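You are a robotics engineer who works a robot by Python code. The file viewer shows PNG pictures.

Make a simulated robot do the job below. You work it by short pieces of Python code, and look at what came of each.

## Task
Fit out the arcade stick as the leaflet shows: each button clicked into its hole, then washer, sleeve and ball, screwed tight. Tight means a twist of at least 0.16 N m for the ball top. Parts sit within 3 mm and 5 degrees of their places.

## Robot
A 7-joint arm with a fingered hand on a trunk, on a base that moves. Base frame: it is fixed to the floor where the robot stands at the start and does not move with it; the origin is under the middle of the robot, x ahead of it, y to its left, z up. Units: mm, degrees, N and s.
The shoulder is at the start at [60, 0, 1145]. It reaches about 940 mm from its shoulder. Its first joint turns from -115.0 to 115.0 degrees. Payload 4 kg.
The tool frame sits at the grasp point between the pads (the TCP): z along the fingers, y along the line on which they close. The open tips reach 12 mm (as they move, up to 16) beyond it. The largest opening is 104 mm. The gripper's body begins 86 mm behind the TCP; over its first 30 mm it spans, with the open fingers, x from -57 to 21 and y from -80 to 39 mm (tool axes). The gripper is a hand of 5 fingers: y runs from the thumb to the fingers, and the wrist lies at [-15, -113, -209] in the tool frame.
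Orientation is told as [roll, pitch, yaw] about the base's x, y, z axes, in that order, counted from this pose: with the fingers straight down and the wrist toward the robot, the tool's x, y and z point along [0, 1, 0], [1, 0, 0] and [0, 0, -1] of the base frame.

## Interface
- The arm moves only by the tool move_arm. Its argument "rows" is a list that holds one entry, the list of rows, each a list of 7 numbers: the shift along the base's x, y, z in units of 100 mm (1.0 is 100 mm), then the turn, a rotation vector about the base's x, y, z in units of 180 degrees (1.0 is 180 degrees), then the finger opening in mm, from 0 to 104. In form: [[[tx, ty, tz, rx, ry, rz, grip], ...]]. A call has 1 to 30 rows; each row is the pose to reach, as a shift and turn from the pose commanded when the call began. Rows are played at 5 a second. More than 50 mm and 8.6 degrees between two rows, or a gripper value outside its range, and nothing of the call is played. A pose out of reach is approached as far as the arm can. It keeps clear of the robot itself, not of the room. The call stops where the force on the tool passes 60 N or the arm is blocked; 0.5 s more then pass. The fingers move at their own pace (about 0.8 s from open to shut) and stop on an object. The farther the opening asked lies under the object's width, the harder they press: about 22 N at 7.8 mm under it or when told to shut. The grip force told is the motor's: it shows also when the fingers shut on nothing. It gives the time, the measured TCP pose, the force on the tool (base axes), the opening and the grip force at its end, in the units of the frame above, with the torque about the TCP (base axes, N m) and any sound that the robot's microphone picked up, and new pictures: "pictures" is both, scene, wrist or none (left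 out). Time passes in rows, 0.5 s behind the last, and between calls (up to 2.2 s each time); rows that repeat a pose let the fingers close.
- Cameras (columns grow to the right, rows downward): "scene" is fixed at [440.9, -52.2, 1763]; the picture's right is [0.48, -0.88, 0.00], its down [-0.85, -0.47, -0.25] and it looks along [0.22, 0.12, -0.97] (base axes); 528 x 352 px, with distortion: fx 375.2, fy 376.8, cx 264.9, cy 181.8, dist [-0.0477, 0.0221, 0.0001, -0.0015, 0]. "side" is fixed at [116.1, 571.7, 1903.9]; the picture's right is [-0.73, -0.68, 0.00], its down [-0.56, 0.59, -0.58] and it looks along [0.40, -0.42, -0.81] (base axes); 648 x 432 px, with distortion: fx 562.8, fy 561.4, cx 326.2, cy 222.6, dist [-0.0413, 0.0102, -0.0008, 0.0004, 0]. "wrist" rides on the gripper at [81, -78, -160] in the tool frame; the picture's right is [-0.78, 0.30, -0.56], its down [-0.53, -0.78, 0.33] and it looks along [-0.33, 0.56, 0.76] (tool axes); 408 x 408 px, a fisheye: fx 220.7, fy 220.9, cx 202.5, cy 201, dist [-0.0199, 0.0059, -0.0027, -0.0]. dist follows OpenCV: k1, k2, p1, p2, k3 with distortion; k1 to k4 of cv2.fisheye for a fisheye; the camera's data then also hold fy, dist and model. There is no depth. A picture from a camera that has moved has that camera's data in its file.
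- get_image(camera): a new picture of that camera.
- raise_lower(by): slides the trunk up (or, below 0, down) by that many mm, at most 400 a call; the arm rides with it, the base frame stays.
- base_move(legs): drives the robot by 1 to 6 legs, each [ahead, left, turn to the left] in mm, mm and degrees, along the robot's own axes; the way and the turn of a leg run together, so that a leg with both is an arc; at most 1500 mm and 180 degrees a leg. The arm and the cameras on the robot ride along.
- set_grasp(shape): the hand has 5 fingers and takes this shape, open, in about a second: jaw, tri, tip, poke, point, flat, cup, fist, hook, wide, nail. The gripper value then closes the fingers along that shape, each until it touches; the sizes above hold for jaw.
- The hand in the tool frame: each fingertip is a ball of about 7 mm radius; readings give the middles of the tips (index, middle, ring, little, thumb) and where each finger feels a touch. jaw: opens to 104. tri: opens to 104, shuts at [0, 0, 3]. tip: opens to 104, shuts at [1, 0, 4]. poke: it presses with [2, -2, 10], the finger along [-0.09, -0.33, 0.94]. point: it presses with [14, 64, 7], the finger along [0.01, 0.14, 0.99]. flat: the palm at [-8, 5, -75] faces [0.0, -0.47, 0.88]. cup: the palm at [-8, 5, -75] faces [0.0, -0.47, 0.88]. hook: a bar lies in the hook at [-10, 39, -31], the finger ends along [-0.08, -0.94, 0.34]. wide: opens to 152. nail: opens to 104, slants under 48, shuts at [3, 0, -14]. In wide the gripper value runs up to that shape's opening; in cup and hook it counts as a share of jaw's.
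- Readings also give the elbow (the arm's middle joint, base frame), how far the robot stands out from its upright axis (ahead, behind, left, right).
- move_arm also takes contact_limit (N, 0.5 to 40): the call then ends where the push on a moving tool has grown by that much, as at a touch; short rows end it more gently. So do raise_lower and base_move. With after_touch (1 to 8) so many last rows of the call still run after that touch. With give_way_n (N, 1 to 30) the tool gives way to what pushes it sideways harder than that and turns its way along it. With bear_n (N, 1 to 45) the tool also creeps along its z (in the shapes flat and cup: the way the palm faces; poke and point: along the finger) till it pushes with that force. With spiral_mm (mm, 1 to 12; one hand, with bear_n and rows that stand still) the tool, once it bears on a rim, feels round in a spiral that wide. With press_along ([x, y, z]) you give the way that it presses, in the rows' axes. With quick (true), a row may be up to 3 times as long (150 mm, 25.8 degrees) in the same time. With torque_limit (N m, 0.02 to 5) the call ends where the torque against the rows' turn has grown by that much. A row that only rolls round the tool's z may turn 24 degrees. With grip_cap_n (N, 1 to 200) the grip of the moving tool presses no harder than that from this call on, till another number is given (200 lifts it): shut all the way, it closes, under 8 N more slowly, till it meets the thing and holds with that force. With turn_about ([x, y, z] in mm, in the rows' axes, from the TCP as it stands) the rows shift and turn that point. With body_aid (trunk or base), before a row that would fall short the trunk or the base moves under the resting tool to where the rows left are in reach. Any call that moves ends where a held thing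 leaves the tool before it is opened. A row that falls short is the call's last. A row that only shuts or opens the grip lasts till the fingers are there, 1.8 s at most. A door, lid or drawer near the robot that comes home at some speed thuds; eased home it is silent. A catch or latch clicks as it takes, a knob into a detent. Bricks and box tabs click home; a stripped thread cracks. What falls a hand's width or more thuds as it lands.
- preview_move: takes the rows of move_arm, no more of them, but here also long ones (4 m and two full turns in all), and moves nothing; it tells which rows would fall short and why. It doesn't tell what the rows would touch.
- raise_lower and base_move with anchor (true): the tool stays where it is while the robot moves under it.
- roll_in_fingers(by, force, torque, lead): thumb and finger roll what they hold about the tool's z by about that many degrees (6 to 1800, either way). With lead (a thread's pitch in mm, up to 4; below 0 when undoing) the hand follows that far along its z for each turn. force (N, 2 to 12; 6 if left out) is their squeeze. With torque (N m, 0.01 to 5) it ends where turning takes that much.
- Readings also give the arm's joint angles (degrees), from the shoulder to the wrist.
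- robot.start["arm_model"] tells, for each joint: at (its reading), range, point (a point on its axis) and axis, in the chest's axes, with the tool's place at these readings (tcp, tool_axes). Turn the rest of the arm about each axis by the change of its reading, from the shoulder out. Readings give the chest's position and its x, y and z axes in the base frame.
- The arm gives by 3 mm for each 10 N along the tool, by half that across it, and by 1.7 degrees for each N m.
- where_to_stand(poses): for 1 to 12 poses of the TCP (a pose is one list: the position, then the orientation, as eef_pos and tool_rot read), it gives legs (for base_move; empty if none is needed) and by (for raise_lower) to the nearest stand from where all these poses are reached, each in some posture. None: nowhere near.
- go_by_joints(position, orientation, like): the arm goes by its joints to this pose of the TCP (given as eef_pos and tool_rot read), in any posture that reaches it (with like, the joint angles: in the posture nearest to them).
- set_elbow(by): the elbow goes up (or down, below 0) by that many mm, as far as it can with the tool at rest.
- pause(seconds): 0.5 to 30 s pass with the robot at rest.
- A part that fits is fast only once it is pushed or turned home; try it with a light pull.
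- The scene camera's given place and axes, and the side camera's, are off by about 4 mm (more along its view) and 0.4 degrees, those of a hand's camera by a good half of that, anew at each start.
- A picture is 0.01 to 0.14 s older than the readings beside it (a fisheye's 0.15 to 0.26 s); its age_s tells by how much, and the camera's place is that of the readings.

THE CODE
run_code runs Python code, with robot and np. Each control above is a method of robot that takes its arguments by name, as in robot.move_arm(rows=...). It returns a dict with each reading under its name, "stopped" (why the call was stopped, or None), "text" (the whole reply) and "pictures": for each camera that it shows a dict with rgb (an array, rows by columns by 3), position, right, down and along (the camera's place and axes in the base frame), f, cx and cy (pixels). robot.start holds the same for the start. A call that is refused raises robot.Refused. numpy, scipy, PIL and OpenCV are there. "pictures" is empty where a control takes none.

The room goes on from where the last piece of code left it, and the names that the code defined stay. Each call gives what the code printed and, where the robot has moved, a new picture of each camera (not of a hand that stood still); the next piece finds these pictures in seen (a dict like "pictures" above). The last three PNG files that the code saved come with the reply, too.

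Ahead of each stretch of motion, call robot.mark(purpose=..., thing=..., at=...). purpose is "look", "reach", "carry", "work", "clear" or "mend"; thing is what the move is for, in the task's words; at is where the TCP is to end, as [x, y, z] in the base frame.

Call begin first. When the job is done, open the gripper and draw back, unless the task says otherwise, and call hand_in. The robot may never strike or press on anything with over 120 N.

Request:
begin()

```text
The code runs in /workdir/runs/start0.
clock: 0.0
eef_pos: [431.3, -207.0, 1112.0]
tool_rot: [0.1, 0.0, 0.0]
contact_force: [-0.5, 0.2, -0.1]
moment: [0.01, 0.01, 0.01]
opening: 103.6
grip_force: 0.1
shape: jaw
fingertips: [[5.9, 57.7, 3.2], [-11.1, 59.0, 3.4], [-28.1, 59.4, -0.5], [-42.7, 56.6, -19.2], [-0.2, -58.8, 1.8]]
joint angles: [24.3, 6.1, -17.4, 113.4, 42.4, 39.0, -69.6]
elbow: [94.9, -15.3, 1494.9]
trunk travel left (down, up): [-725.0, 265.0]
robot x, y, heading: [-1.4, 4.4, -0.1]
stands out: [509.0, 276.0, 276.0, 278.0]
chest position: [1.3, -0.1, 1145.0]
chest axes: [[1.0, 0.0, -0.0007], [0.0, 1.0, -0.0001], [0.0007, 0.0001, 1.0]]
at 0 s; pictures: scene, wrist, side
```

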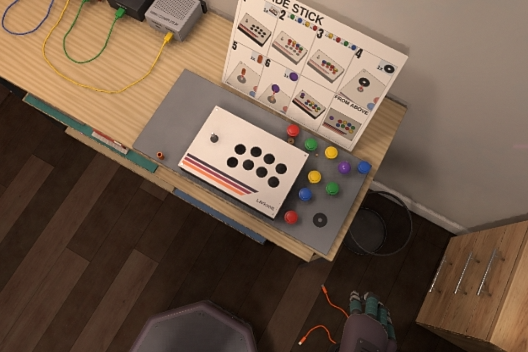

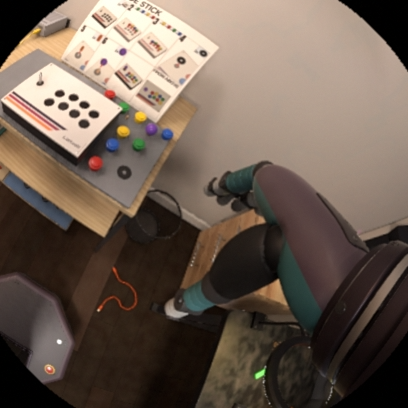

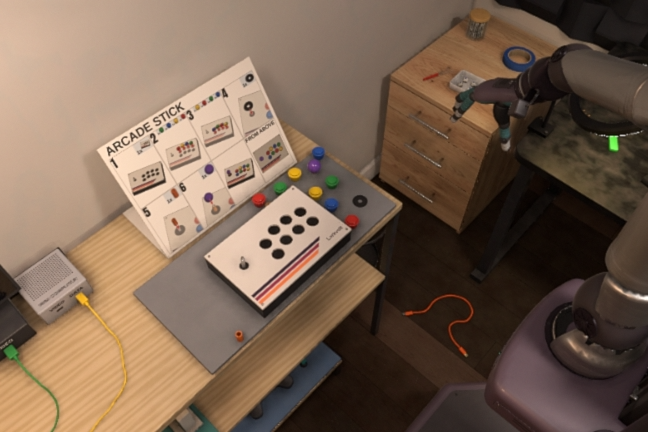

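```python
import numpy as np, cv2
from PIL import Image
print(robot.start.keys())
for k,v in robot.start['pictures'].items():
    print(k,{a:(b if a!='rgb' else b.shape) for a,b in v.items()})
print(robot.start['arm_model'])
P0=robot.start['pictures']
def crop(img,x0,y0,x1,y1,s,name):
    im=Image.fromarray(img).crop((x0,y0,x1,y1)).resize((int((x1-x0)*s),int((y1-y0)*s)),Image.LANCZOS); im.save(name)
crop(P0['scene']['rgb'],210,0,420,160,6,'a.png')
crop(P0['side']['rgb'],90,50,310,260,6,'b.png')
crop(P0['scene']['rgb'],130,80,390,260,5,'c.png')
```

```text
dict_keys(['stopped', 'text', 'clock', 'eef_pos', 'tool_rot', 'contact_force', 'moment', 'opening', 'grip_force', 'shape', 'fingertips', 'joint angles', 'elbow', 'trunk travel left (down, up)', 'robot x, y, heading', 'stands out', 'chest position', 'chest axes', 'pictures', 'arm_model'])
scene {'position': array([ 440.9,  -52.2, 1763. ]), 'right': array([ 0.4824, -0.876 ,  0.    ]), 'down': array([-0.8483, -0.4671, -0.2493]), 'along': array([ 0.2184,  0.1203, -0.9684]), 'f': 375.2, 'cx': 264.9, 'cy': 181.8, 'fy': 376.8, 'dist': array([-0.0477,  0.0221,  0.0001, -0.0015,  0.    ]), 'model': 'radial', 'age_s': 0.101, 'rgb': (352, 528, 3)}
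wrist {'position': array([ 355.4, -125.3, 1271.4]), 'right': array([ 0.2962, -0.7768,  0.5557]), 'down': array([-0.778 , -0.5337, -0.3313]), 'along': array([ 0.5541, -0.3342, -0.7625]), 'f': 220.7, 'cx': 202.5, 'cy': 201.0, 'fy': 220.9, 'dist': array([-0.0199,  0.0059, -0.0027, -0.    ]), 'model': 'fisheye', 'age_s': 0.171, 'rgb': (408, 408, 3)}
side {'position': array([ 116.1,  571.7, 1903.9]), 'right': array([-0.7294, -0.6841,  0.    ]), 'down': array([-0.5572,  0.5942, -0.5801]), 'along': array([ 0.3968, -0.4231, -0.8146]), 'f': 562.8, 'cx': 326.2, 'cy': 222.6, 'fy': 561.4, 'dist': array([-0.0413,  0.0102, -0.0008,  0.0004,  0.    ]), 'model': 'radial', 'age_s': 0.121, 'rgb': (432, 648, 3)}
{'at': [24.29, 6.13, -17.35, 113.4, 42.38, 39.02, -69.63], 'range': [[-112.0, 112.0], [-18.0, 155.0], [-147.0, 147.0], [2.0, 152.0], [-164.0, 164.0], [-115.0, 115.0], [-172.0, 172.0]], 'point': [[59.2, -0.1, -99.8], [59.1, -0.1, 0.2], [69.3, -4.7, 104.6], [93.0, -15.5, 348.2], [165.0, -81.6, 293.5], [318.0, -222.1, 177.3], [360.2, -222.1, 121.5]], 'axis': [[0.0007, 0.0001, -1.0], [0.4114, 0.9115, 0.0004], [0.0966, -0.0441, 0.9943], [0.6629, 0.748, -0.0313], [0.643, -0.5902, -0.4881], [0.7482, 0.348, 0.5648], [0.6025, 0.0, -0.7981]], 'slides': [False, False, False, False, False, False, False], 'tcp': [431.7, -207.1, -31.8], 'tool_axes': [[0.0001, 1.0, 0.0], [1.0, -0.0001, 0.0008], [0.0008, 0.0, -1.0]]}
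at 0 s; pictures: a.png, b.png, c.png
```

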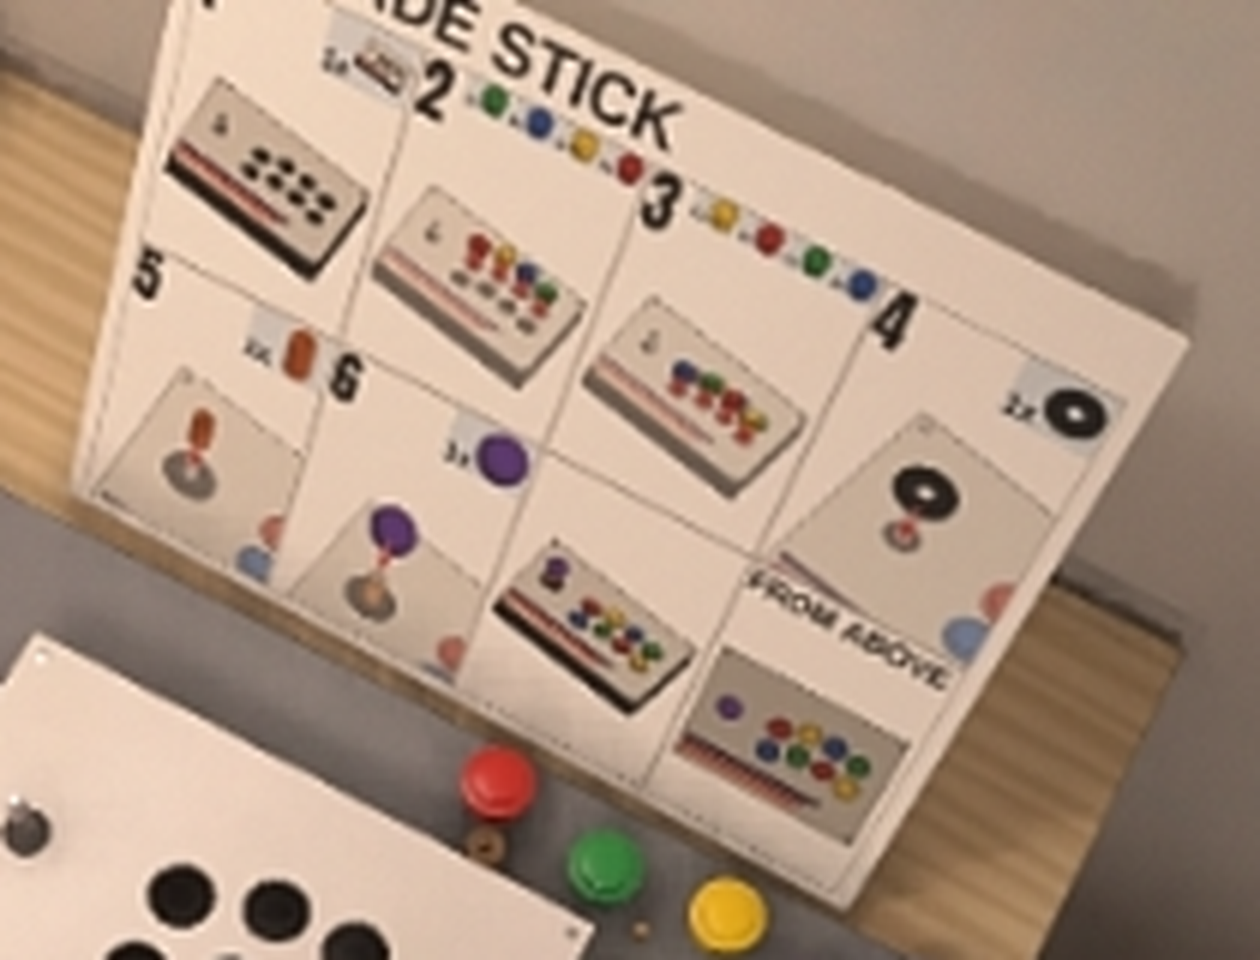

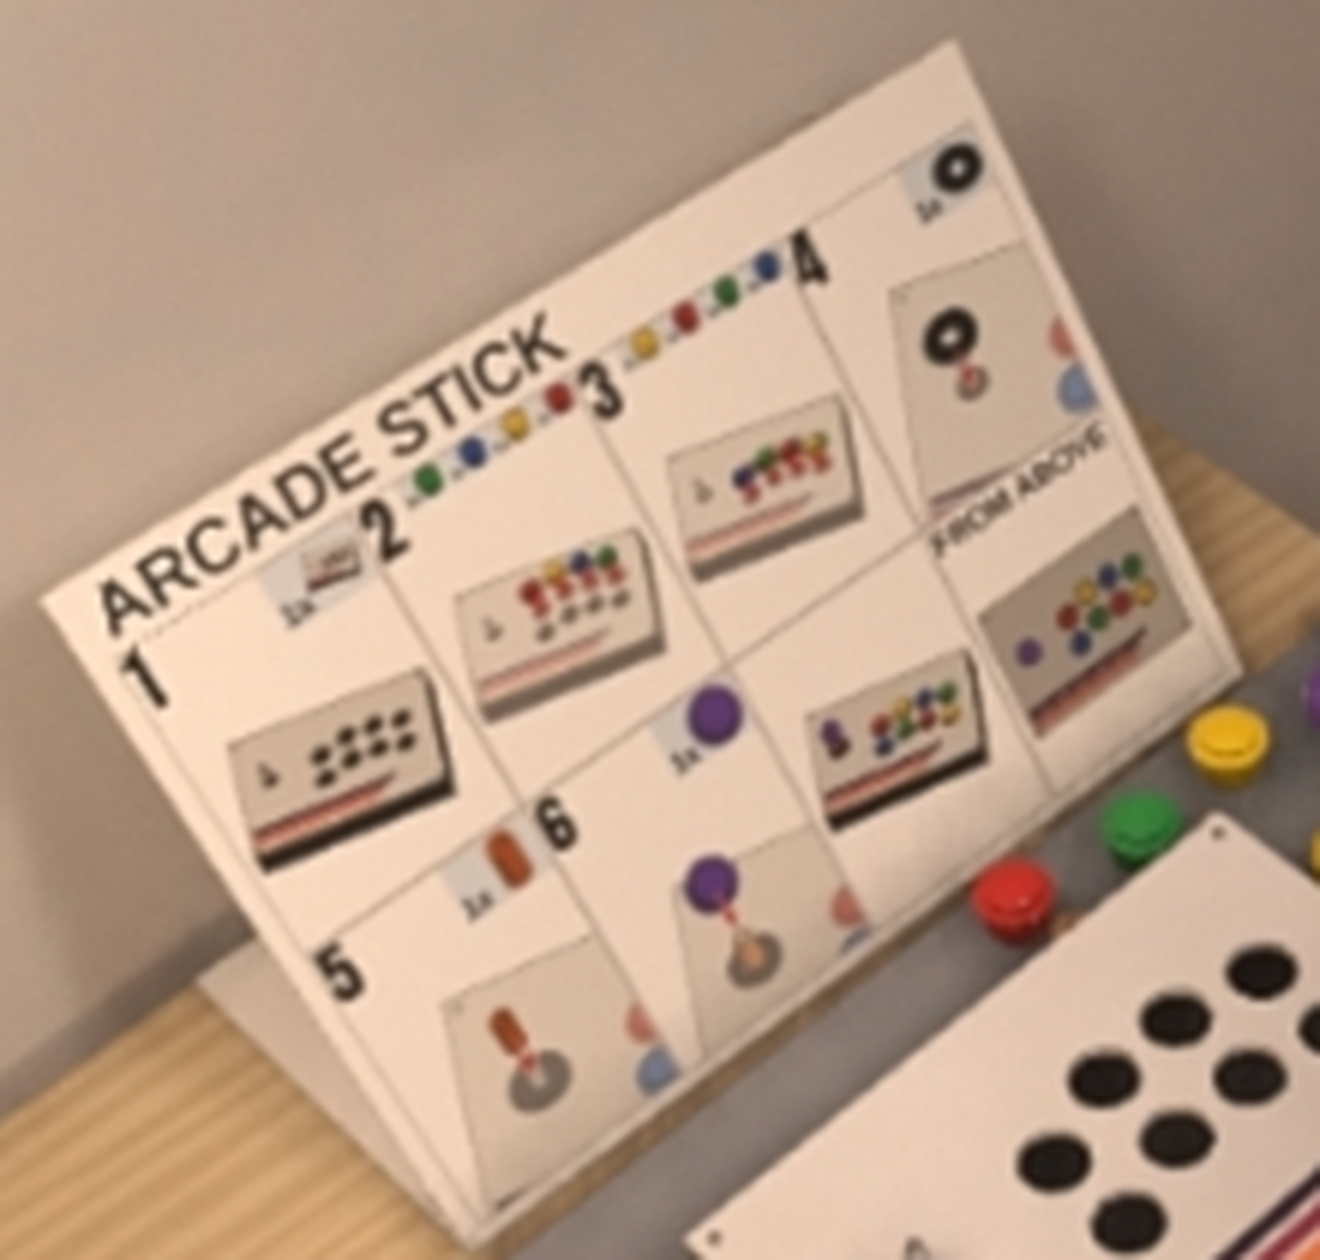

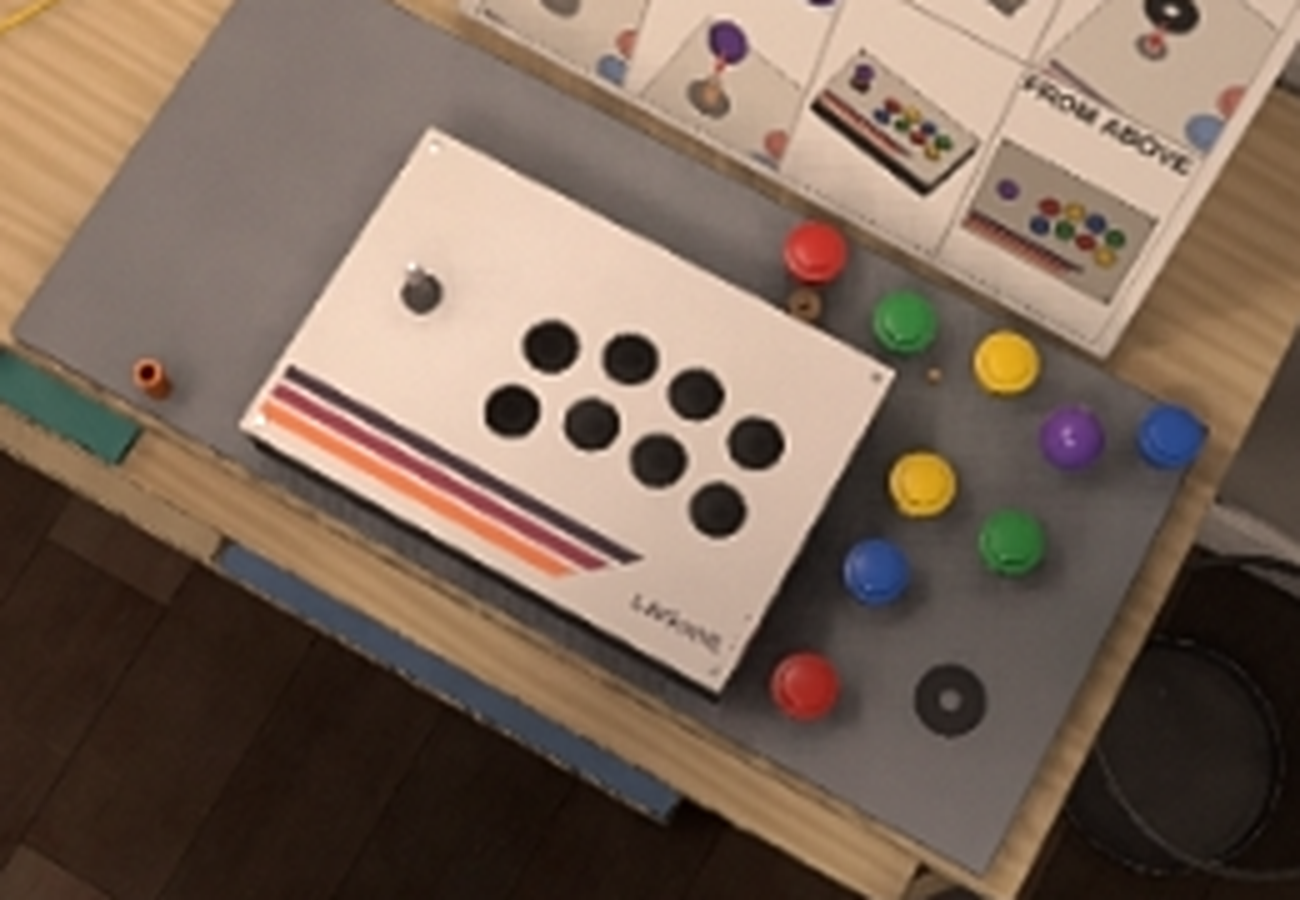

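```python
def getavg(cam,n=8):
    ims=[]
    for i in range(n):
        r=robot.get_image(camera=cam)
        p=r['pictures'][cam]; ims.append(p['rgb'].astype(float))
    p=dict(p); p['rgbf']=np.mean(ims,0); p['rgb']=np.clip(p['rgbf']+.5,0,255).astype(np.uint8)
    return p
S0=getavg('scene',12); D0=getavg('side',12); W0=getavg('wrist',8)
def ray(p,u,v):
    K=np.array([[p['f'],0,p['cx']],[0,p.get('fy',p['f']),p['cy']],[0,0,1.]])
    pt=np.array([[[u,v]]],float)
    if p.get('model')=='fisheye': x,y=cv2.fisheye.undistortPoints(pt,K,np.array(p['dist'],float))[0,0]
    else: x,y=cv2.undistortPoints(pt,K,np.array(p['dist'],float))[0,0]
    d=p['right']*x+p['down']*y+p['along']; return d/np.linalg.norm(d)
def proj(p,X):
    X=np.atleast_2d(np.array(X,float))-p['position']
    c=np.stack([X@p['right'],X@p['down'],X@p['along']],1)
    K=np.array([[p['f'],0,p['cx']],[0,p.get('fy',p['f']),p['cy']],[0,0,1.]])
    if p.get('model')=='fisheye':
        r=np.hypot(c[:,0],c[:,1]); th=np.arctan2(r,c[:,2]); k=p['dist']
        td=th*(1+k[0]*th**2+k[1]*th**4+k[2]*th**6+k[3]*th**8)
        uv=np.stack([K[0,0]*td*c[:,0]/np.maximum(r,1e-9)+K[0,2],K[1,1]*td*c[:,1]/np.maximum(r,1e-9)+K[1,2]],1)
    else: uv=cv2.projectPoints(c,np.zeros(3),np.zeros(3),K,np.array(p['dist'],float))[0][:,0]
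    return uv if len(uv)>1 else uv[0]
def onz(p,u,v,z):
    d=ray(p,u,v); return p['position']+d*(z-p['position'][2])/d[2]
def tri(obs):
    A=np.zeros((3,3));b=np.zeros(3)
    for p,u,v in obs:
        d=ray(p,u,v);M=np.eye(3)-np.outer(d,d);A+=M;b+=M@p['position']
    X=np.linalg.solve(A,b)
    return X,[np.linalg.norm(np.cross(X-p['position'],ray(p,u,v))) for p,u,v in obs]
from PIL import ImageDraw
def crop(img,x0,y0,x1,y1,s,name,grid=0,pts=None,gamma=1):
    if gamma!=1: img=(255*(img/255.)**gamma).astype(np.uint8)
    im=Image.fromarray(img).crop((x0,y0,x1,y1)).resize((int((x1-x0)*s),int((y1-y0)*s)),Image.BICUBIC)
    d=ImageDraw.Draw(im)
    if grid:
        for x in range((x0//grid+1)*grid,x1,grid):
            X=(x-x0+.5)*s; d.line([X,0,X,10],fill=(0,255,255)); d.text((X+2,10),str(x),fill=(0,255,255))
            for y in range((y0//grid+1)*grid,y1,grid):
                Y=(y-y0+.5)*s; d.point([(X,Y),(X+1,Y),(X,Y+1),(X+1,Y+1)],fill=(0,255,255))
        for y in range((y0//grid+1)*grid,y1,grid):
            Y=(y-y0+.5)*s; d.line([0,Y,10,Y],fill=(0,255,255)); d.text((12,Y-5),str(y),fill=(0,255,255))
    if pts is not None:
        for u,v in pts:
            X=(u-x0+.5)*s;Y=(v-y0+.5)*s; d.ellipse([X-1.5,Y-1.5,X+1.5,Y+1.5],fill=(0,255,0))
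    im.save(name)
crop(S0['rgb'],275,115,380,235,10,'a.png',10,gamma=.8)
crop(D0['rgb'],245,135,380,240,10,'b.png',10,gamma=.8)
crop(D0['rgb'],195,175,365,355,7,'c.png',10,gamma=.8)
```

```text
at 0 s; pictures: a.png, b.png, c.png
```

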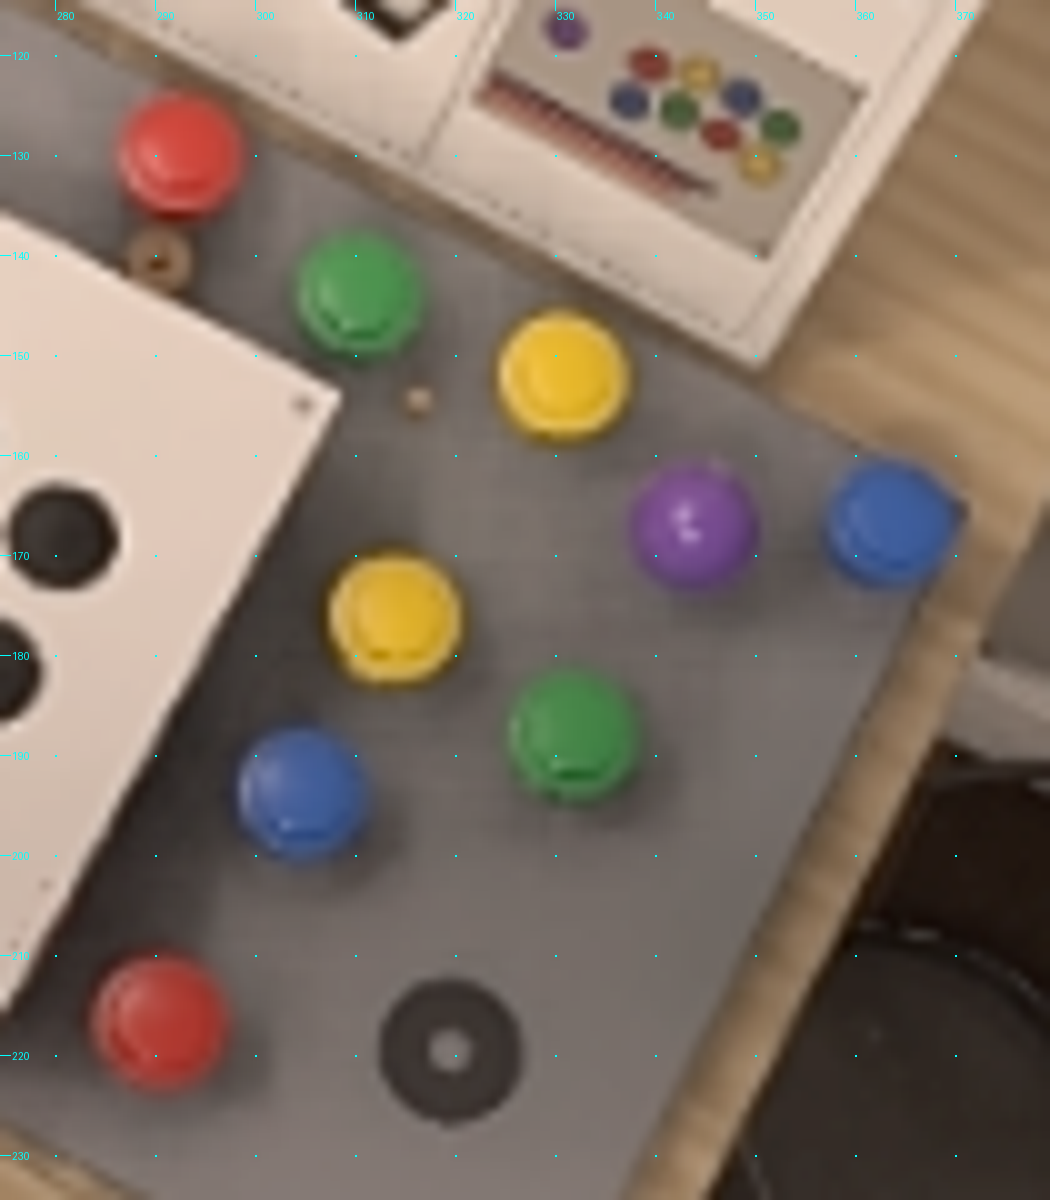

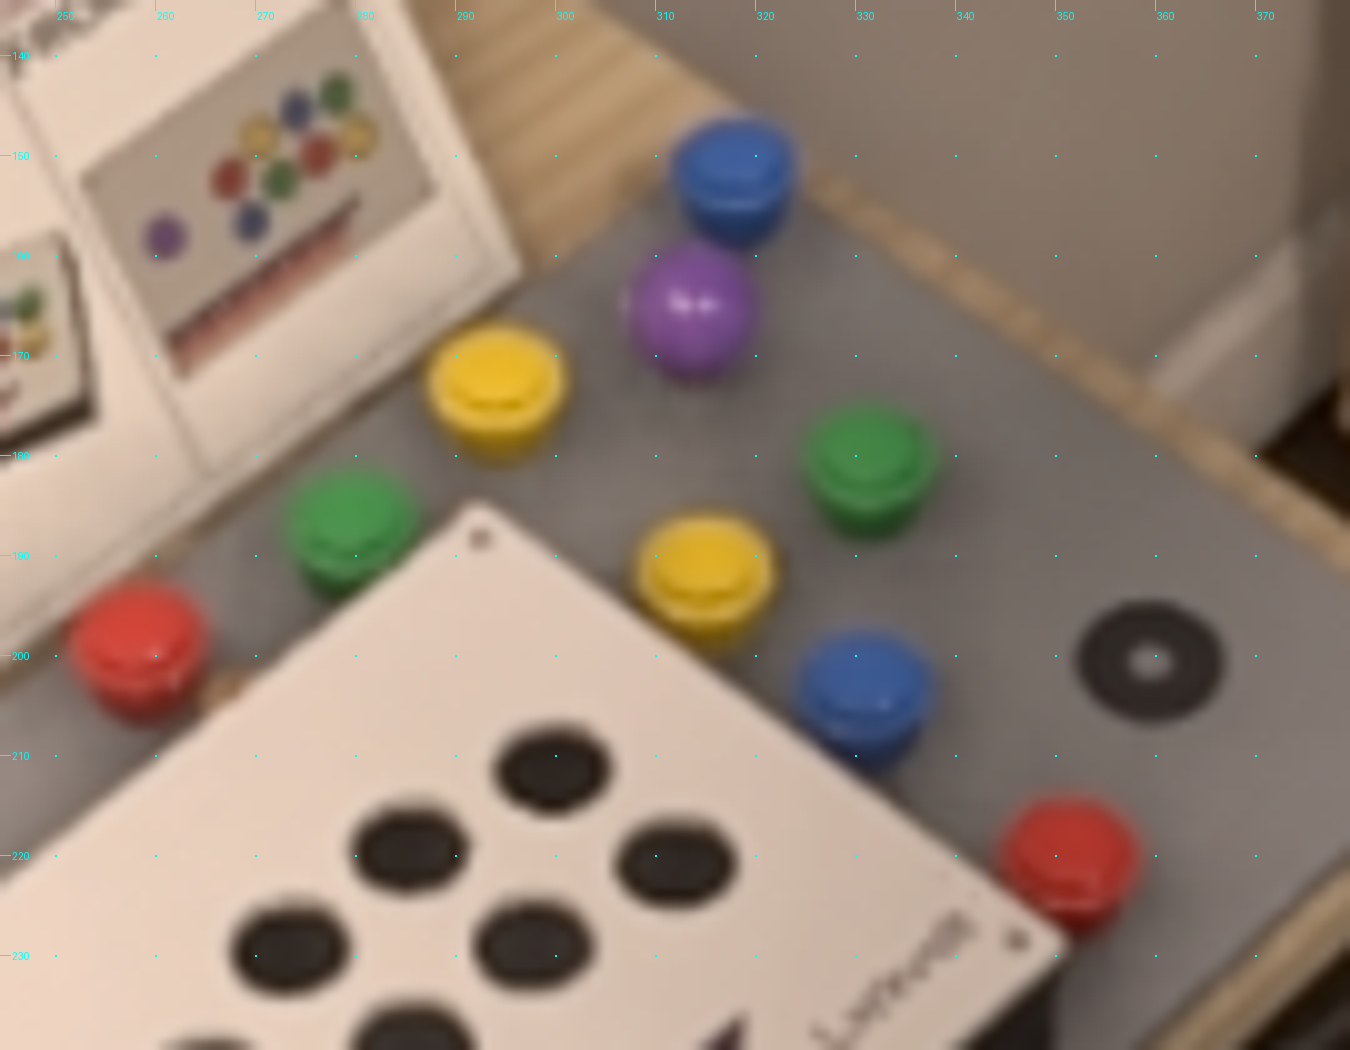

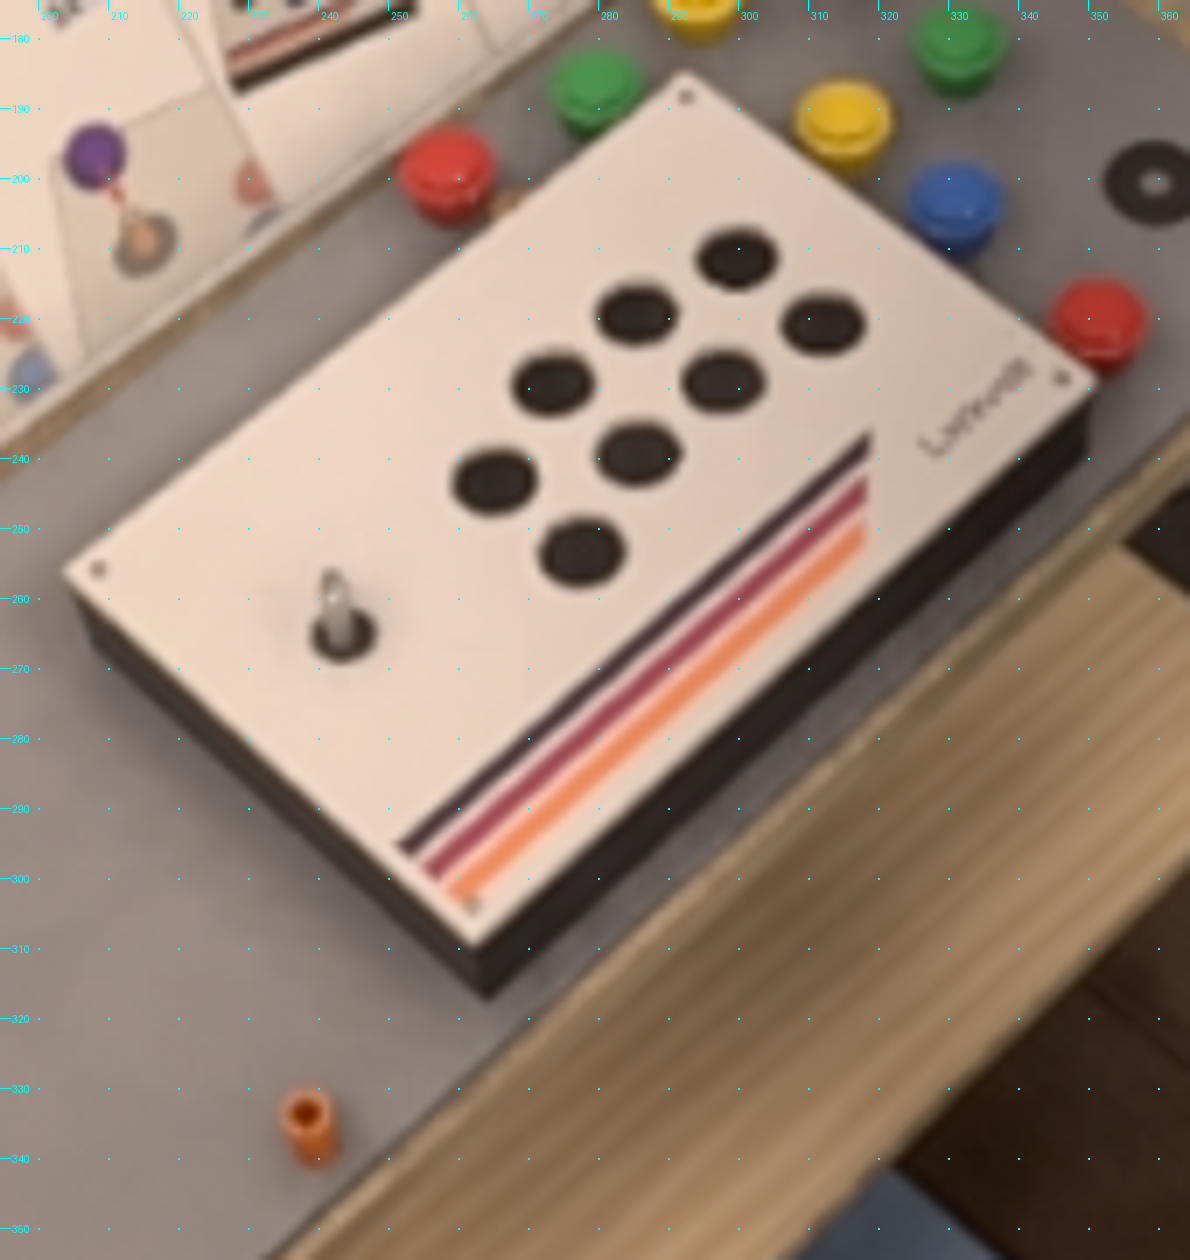

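```python
from scipy import ndimage as ndi
def darkc(p,u,v,r):
    g=p['rgbf'].mean(2) if 'rgbf' in p else p['rgb'].mean(2)
    for it in range(3):
        yy,xx=np.mgrid[:g.shape[0],:g.shape[1]]
        d=np.hypot(xx-u,yy-v); m=d<r
        hi=np.percentile(g[(d<r+1)&(d>r-1)],60); lo=np.percentile(g[m],25)
        w=np.clip((hi-g)/(hi-lo),0,1); w=np.clip((w-.25)/.5,0,1)*m
        u=(w*xx).sum()/w.sum(); v=(w*yy).sum()/w.sum()
    return u,v,np.sqrt(w.sum()/np.pi)
sh=[(240,149),(256,151.5),(269,158.5),(281,168),(232,162),(248,164.5),(261.5,172),(273.5,181.5)]
dh=[(265,243),(273.5,229.5),(285.5,219.5),(299.5,211.5),(277.5,253.5),(285.5,239.5),(297.5,229),(312,221)]
H=[];SH=[];DH=[]
for a,b in zip(sh,dh):
    a=darkc(S0,*a,7.3);b=darkc(D0,*b,7.5); SH.append(a[:2]);DH.append(b[:2])
    X,e=tri([(S0,*a[:2]),(D0,*b[:2])]); H.append(X); print(np.round(a,2),np.round(b,2),X.round(1),np.round(e,1))
H=np.array(H)
pts={'red1':((292.5,129.7),(258.3,198)),'green1':((310.4,143.6),(279.6,186.2)),'yel1':((330.7,151.9),(294.1,172)),'ball':((343.8,167.1),(313.7,165.5)),'blue1':((363.3,166.6),(317.9,150.8)),'yel2':((313.9,176.2),(315,191.2)),'green2':((331.8,187.9),(331.4,180.2)),'blue2':((304.6,193.6),(331,202.8)),'red2':((290.5,216.6),(351.4,219.8)),'washer':((319.4,219.6),(359.4,200.6)),'sleeve':((159.7,154.6),(238.3,333.3)),'tan':((290.3,140.6),(266.8,203.8))}
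for k,(a,b) in pts.items():
    X,e=tri([(S0,*a),(D0,*b)]); print(k,X.round(1),np.round(e,1))
crop(S0['rgb'],140,95,250,185,10,'a.png',10,gamma=.8)
crop(W0['rgb'],0,50,200,200,6,'b.png',10,gamma=.8)
crop(S0['rgb'],280,130,325,165,25,'c.png',10,gamma=.8)
```

```text
[239.78 148.91   5.48] [265.28 243.36   5.55] [691.2 159.5 849.4] [0.9 0.9]
[255.62 151.45   5.41] [273.56 229.52   5.38] [704.9 120.5 849.3] [0.8 0.8]
[268.74 158.49   5.44] [285.52 219.53   5.25] [704.8  82.  849.3] [0.5 0.5]
[280.69 168.29   5.53] [299.86 211.57   5.21] [696.8  43.  849.3] [0.4 0.4]
[231.98 161.84   5.48] [277.72 253.47   5.73] [651.2 159.4 850.2] [1. 1.]
[247.92 164.47   5.5 ] [285.71 239.45   5.49] [665.1 120.7 849.4] [0.8 0.8]
[261.2  171.7    5.62] [297.84 229.07   5.41] [664.9  81.9 849.8] [0.5 0.5]
[273.1  181.61   5.64] [312.16 220.97   5.33] [656.7  43.2 850. ] [0.5 0.5]
red1 [815.   69.  821.6] [0.3 0.3]
green1 [802.3   8.7 823.7] [0.3 0.3]
yel1 [808.4 -48.7 823.4] [0.3 0.3]
ball [787.  -97.4 824.5] [0.1 0.1]
blue1 [ 813.8 -141.7  824.1] [0.7 0.7]
yel2 [727.3 -39.8 823.5] [0. 0.]
green2 [722.8 -94.5 821.3] [0.3 0.3]
blue2 [674.2 -40.  824.1] [0.3 0.3]
red2 [604.5 -35.9 823.8] [0.2 0.2]
washer [ 637.4 -104.4  804.2] [0.3 0.3]
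sleeve [582.1 342.  826. ] [1.1 1.1]
tan [790.6  61.9 811.4] [2. 2.]
at 0 s; pictures: a.png, b.png, c.png
```

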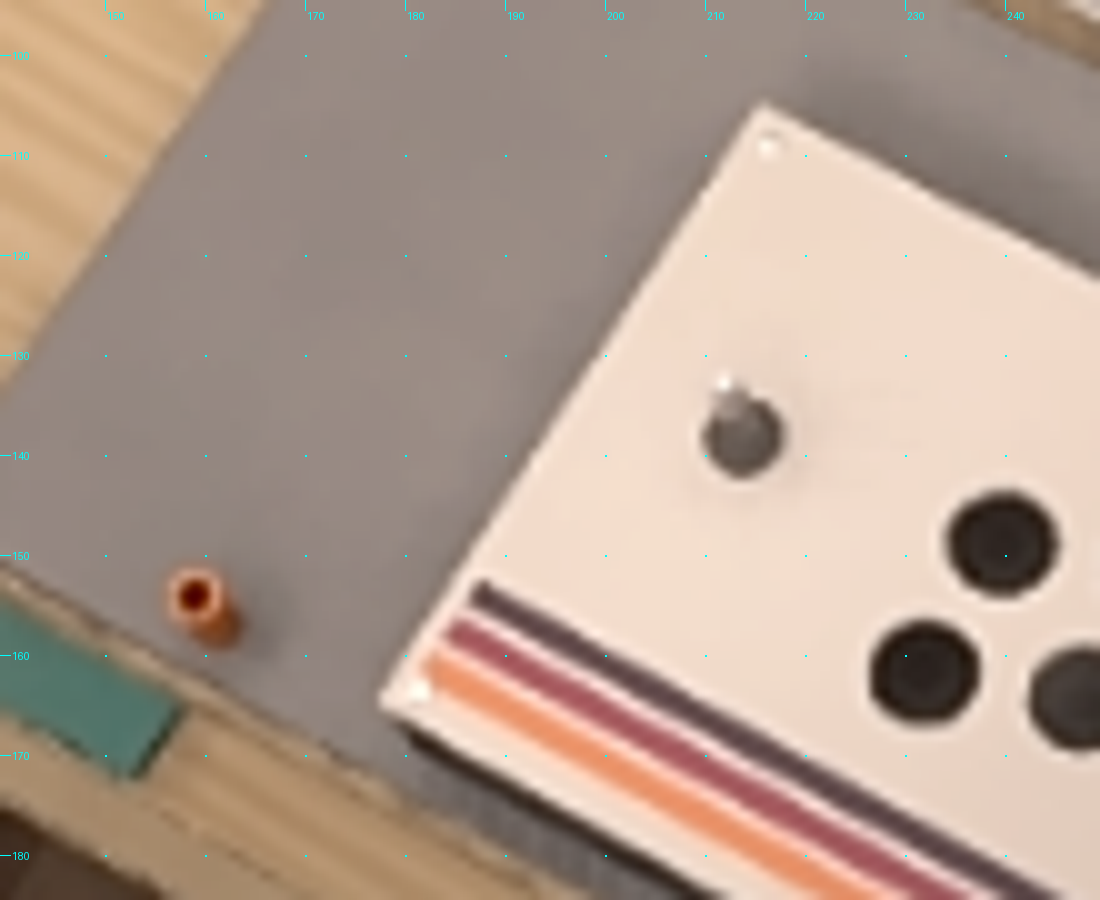

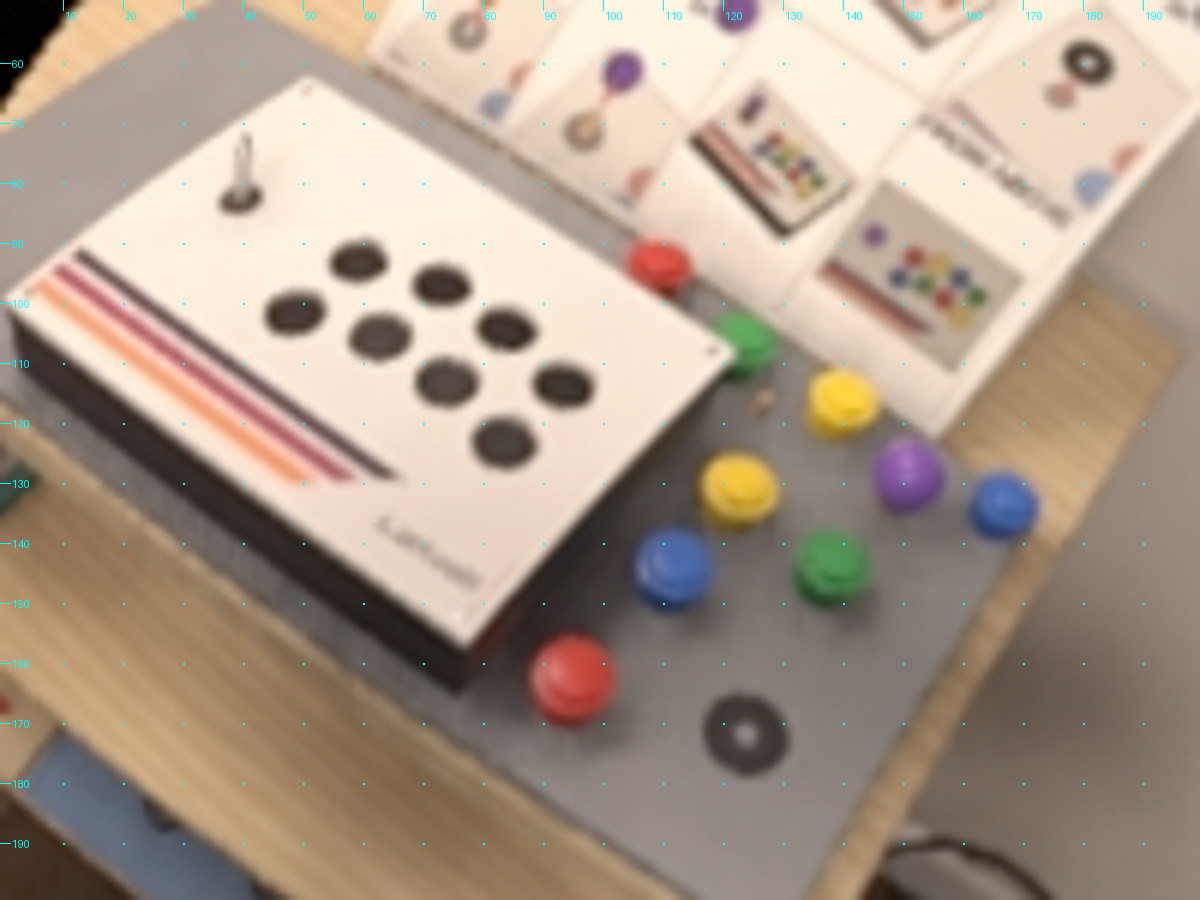

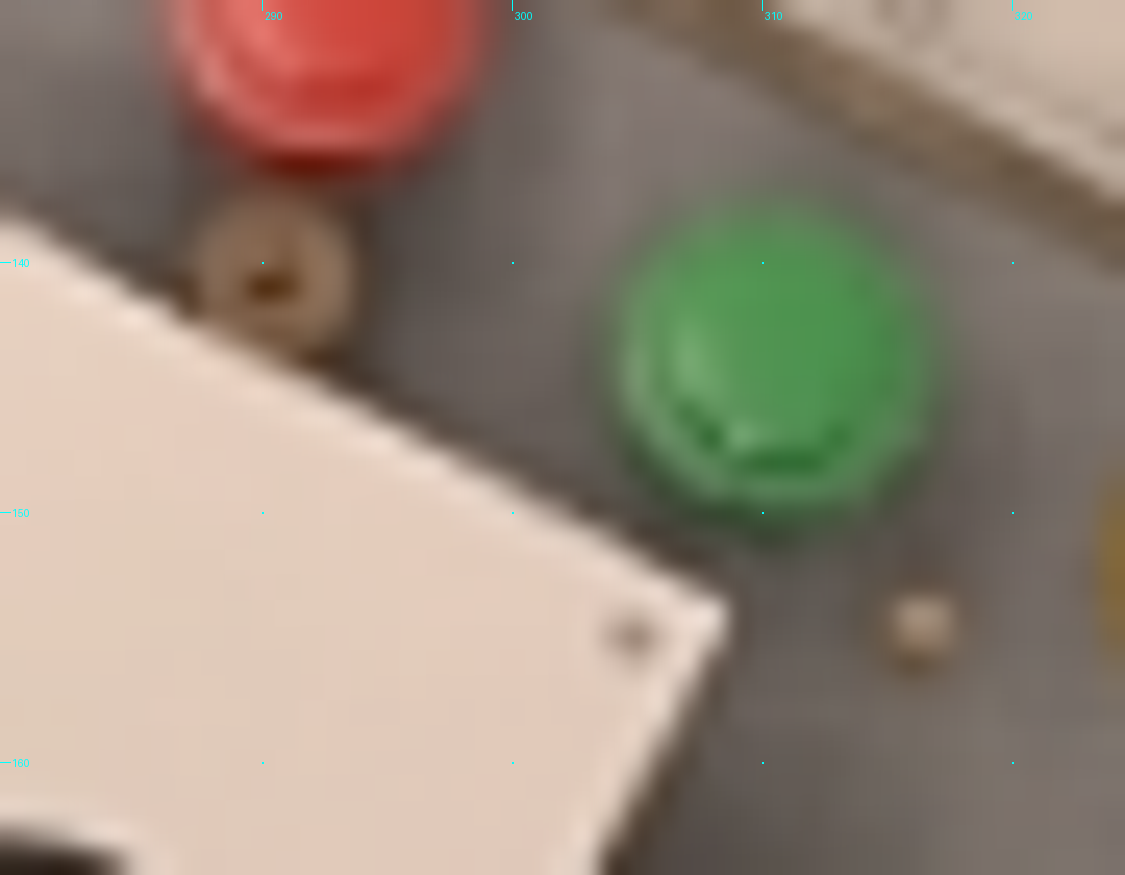

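```python
pts2={'bFL':((215.6,104.6),(203.3,256)),'bFR':((308.7,153.8),(292.2,184.4)),'bNL':((177.2,164.6),(262.2,309.7)),'bNR':((273.8,218.6),(351.7,228.8)),
'leafBR':((350.5,151.5),(296.6,161.4)),'leafTR':((408.2,56.5),(248.6,56.2)),'leafBL':((221.7,82),(168.5,257.5)),'shafttop':((211.8,132.6),(241.7,257)),'shafthole':((213.7,138.1),(243.5,265)),'peg':None}
for k,v in pts2.items():
    if v is None: continue
    X,e=tri([(S0,*v[0]),(D0,*v[1])]); print(k,X.round(1),np.round(e,1))
print(tri([(S0,316.3,154.3),(W0,126.7,116.2)]))
print('ball',tri([(S0,343.8,167.1),(D0,313.7,165.5),(W0,151,128.7)]))
def panel(lst,name,s=25,half=12,gamma=.8):
    ims=[]
    for p,u,v in lst:
        u=int(round(u));v=int(round(v))
        img=p['rgbf'] if 'rgbf' in p else p['rgb'].astype(float)
        a=np.pad(img,((half,half),(half,half),(0,0)))[v:v+2*half+1,u:u+2*half+1]
        a=cv2.resize(a,None,fx=s,fy=s,interpolation=cv2.INTER_CUBIC)
        ims.append((255*(np.clip(a,0,255)/255)**gamma).astype(np.uint8))
    Image.fromarray(np.hstack(ims)).save(name)
panel([(S0,343.8,167.1),(D0,313.7,165.5),(W0,151,128.7)],'a.png',20)
crop(S0['rgb'],320,275,420,352,10,'b.png',10,gamma=.6)
crop(D0['rgb'],440,40,648,170,6,'c.png',10,gamma=.6)
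```

```text
bFL [766.9 276.9 850.4] [1.5 1.5]
bFR [765.6  -1.5 851.7] [0.5 0.5]
bNL [576.6 277.8 849.4] [2.2 2.2]
bNR [575.7  -2.8 849.6] [0.4 0.4]
leafBR [847.3 -95.4 794.9] [0.8 0.8]
leafTR [1000.2 -101.8 1047.8] [0.6 0.6]
leafBL [857.6 319.1 792.8] [0.8 0.8]
shafttop [683.2 232.8 886.9] [2.1 2.1]
shafthole [683.  232.3 852.8] [1.2 1.2]
(array([792.88034505, -18.28574721, 798.93627469]), [np.float64(0.8540454298308003), np.float64(0.8540454298309222)])
ball (array([788.68520264, -99.20682933, 819.86308677]), [np.float64(1.5448889419107985), np.float64(1.2422370157277072), np.float64(1.397688422209479)])
at 0 s; pictures: a.png, b.png, c.png
```

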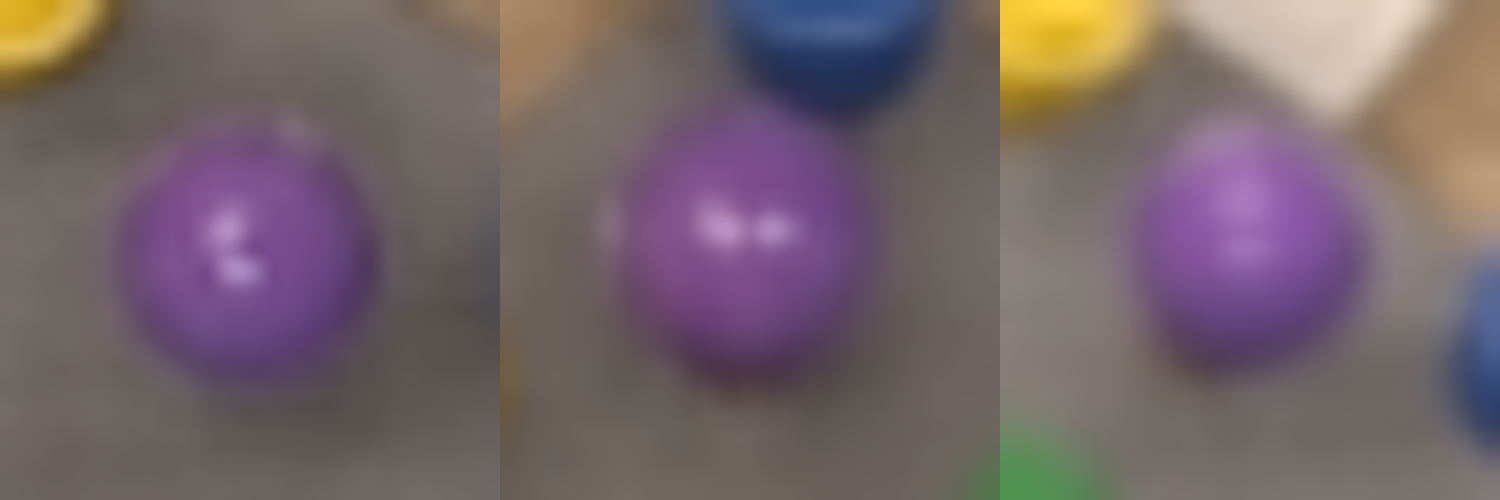

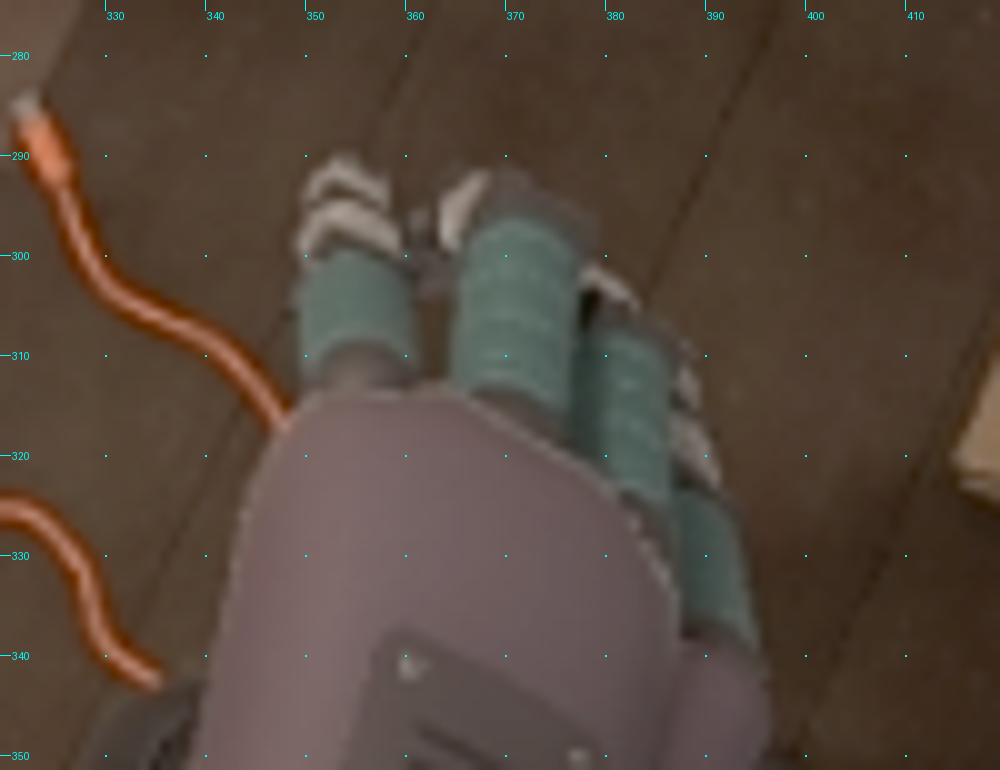

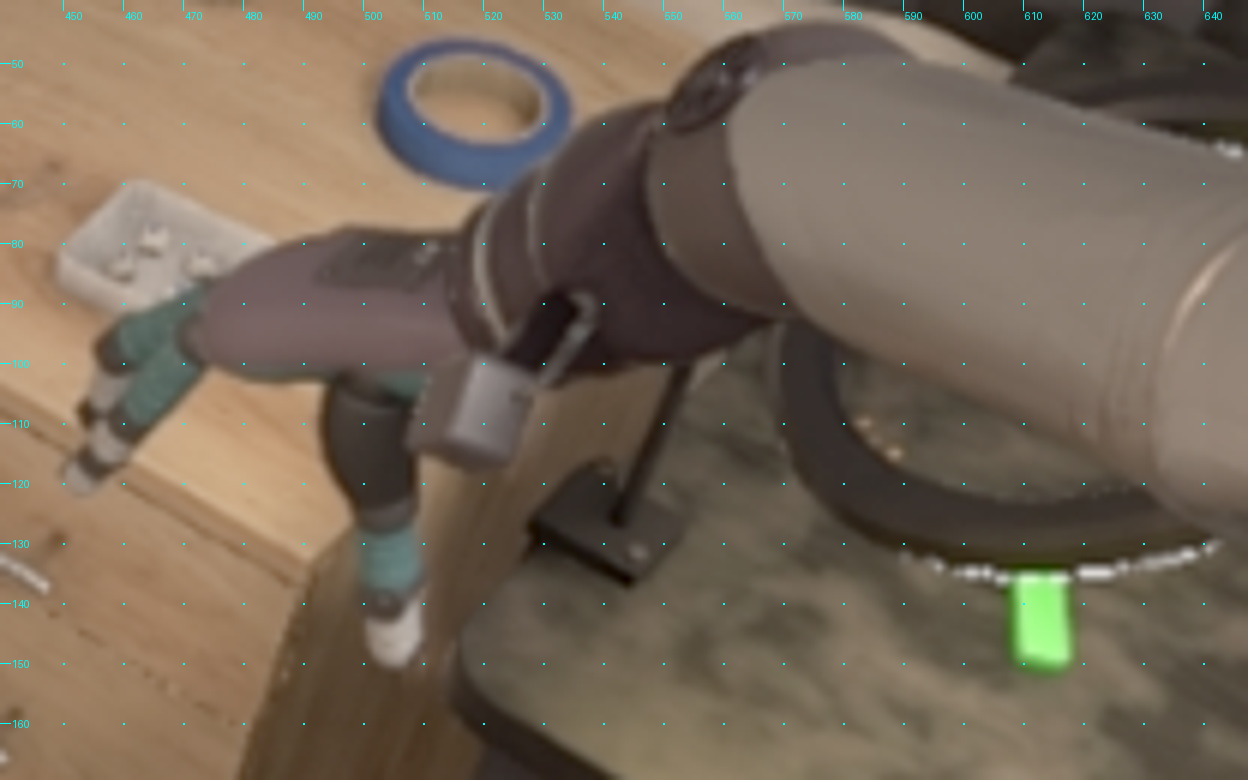

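```python
print('cable',[onz(S0,*q,5).round() for q in [(323,286),(330,303),(346,316),(300,343),(318,326),(335,343)]])
print('base',[onz(S0,*q,300).round() for q in [(205,301),(250,320),(150,320),(130,350),(257,350)]])
print('desk',[onz(S0,*q,797).round() for q in [(333,261),(200,190),(100,140),(407,107)]])
print('green thing', tri([(S0,158,166),(D0,187,408)]))
print('blue',[onz(S0,*q,100).round() for q in [(176,190),(263,243)]], [onz(D0,*q,100).round() for q in [(340,362),(255,430)]])
crop(S0['rgb'],0,80,400,352,3,'a.png',20,gamma=.6)
crop(D0['rgb'],150,220,648,432,2.6,'b.png',20,gamma=.6)
poses=[[815,69,825,0,0,-70],[808,-49,825,0,0,-60],[814,-142,825,0,0,0],[604,-36,825,0,0,0],[582,342,825,0,0,0],[683,232,900,0,0,0],[683,232,900,0,0,60],[691,160,870,0,0,-45],[657,43,870,0,0,-45]]
r=robot.where_to_stand(poses=poses); print(r['text'])
```

```text
cable [array([ 539., -300.,    5.]), array([ 488., -361.,    5.]), array([ 473., -449.,    5.]), array([ 274., -320.,    5.]), array([ 375., -358.,    5.]), array([ 348., -456.,    5.])]
base [array([261., 104., 300.]), array([284., -76., 300.]), array([104., 248., 300.]), array([-20., 256., 300.]), array([ 206., -149.,  300.])]
desk [array([ 561., -183.,  797.]), array([556., 207., 797.]), array([543., 523., 797.]), array([1044., -180.,  797.])]
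green thing (array([624.285339  , 479.08055713, 512.78760126]), [np.float64(36.69160858754115), np.float64(36.691608587541026)])
blue [array([587., 491., 100.]), array([570.,  28., 100.])] [array([568.,  23., 100.]), array([611., 371., 100.])]
legs: [[150.0, 75.0, 0.0]]
by: 0.0
at 0 s; pictures: scene, wrist, side, a.png, b.png
```

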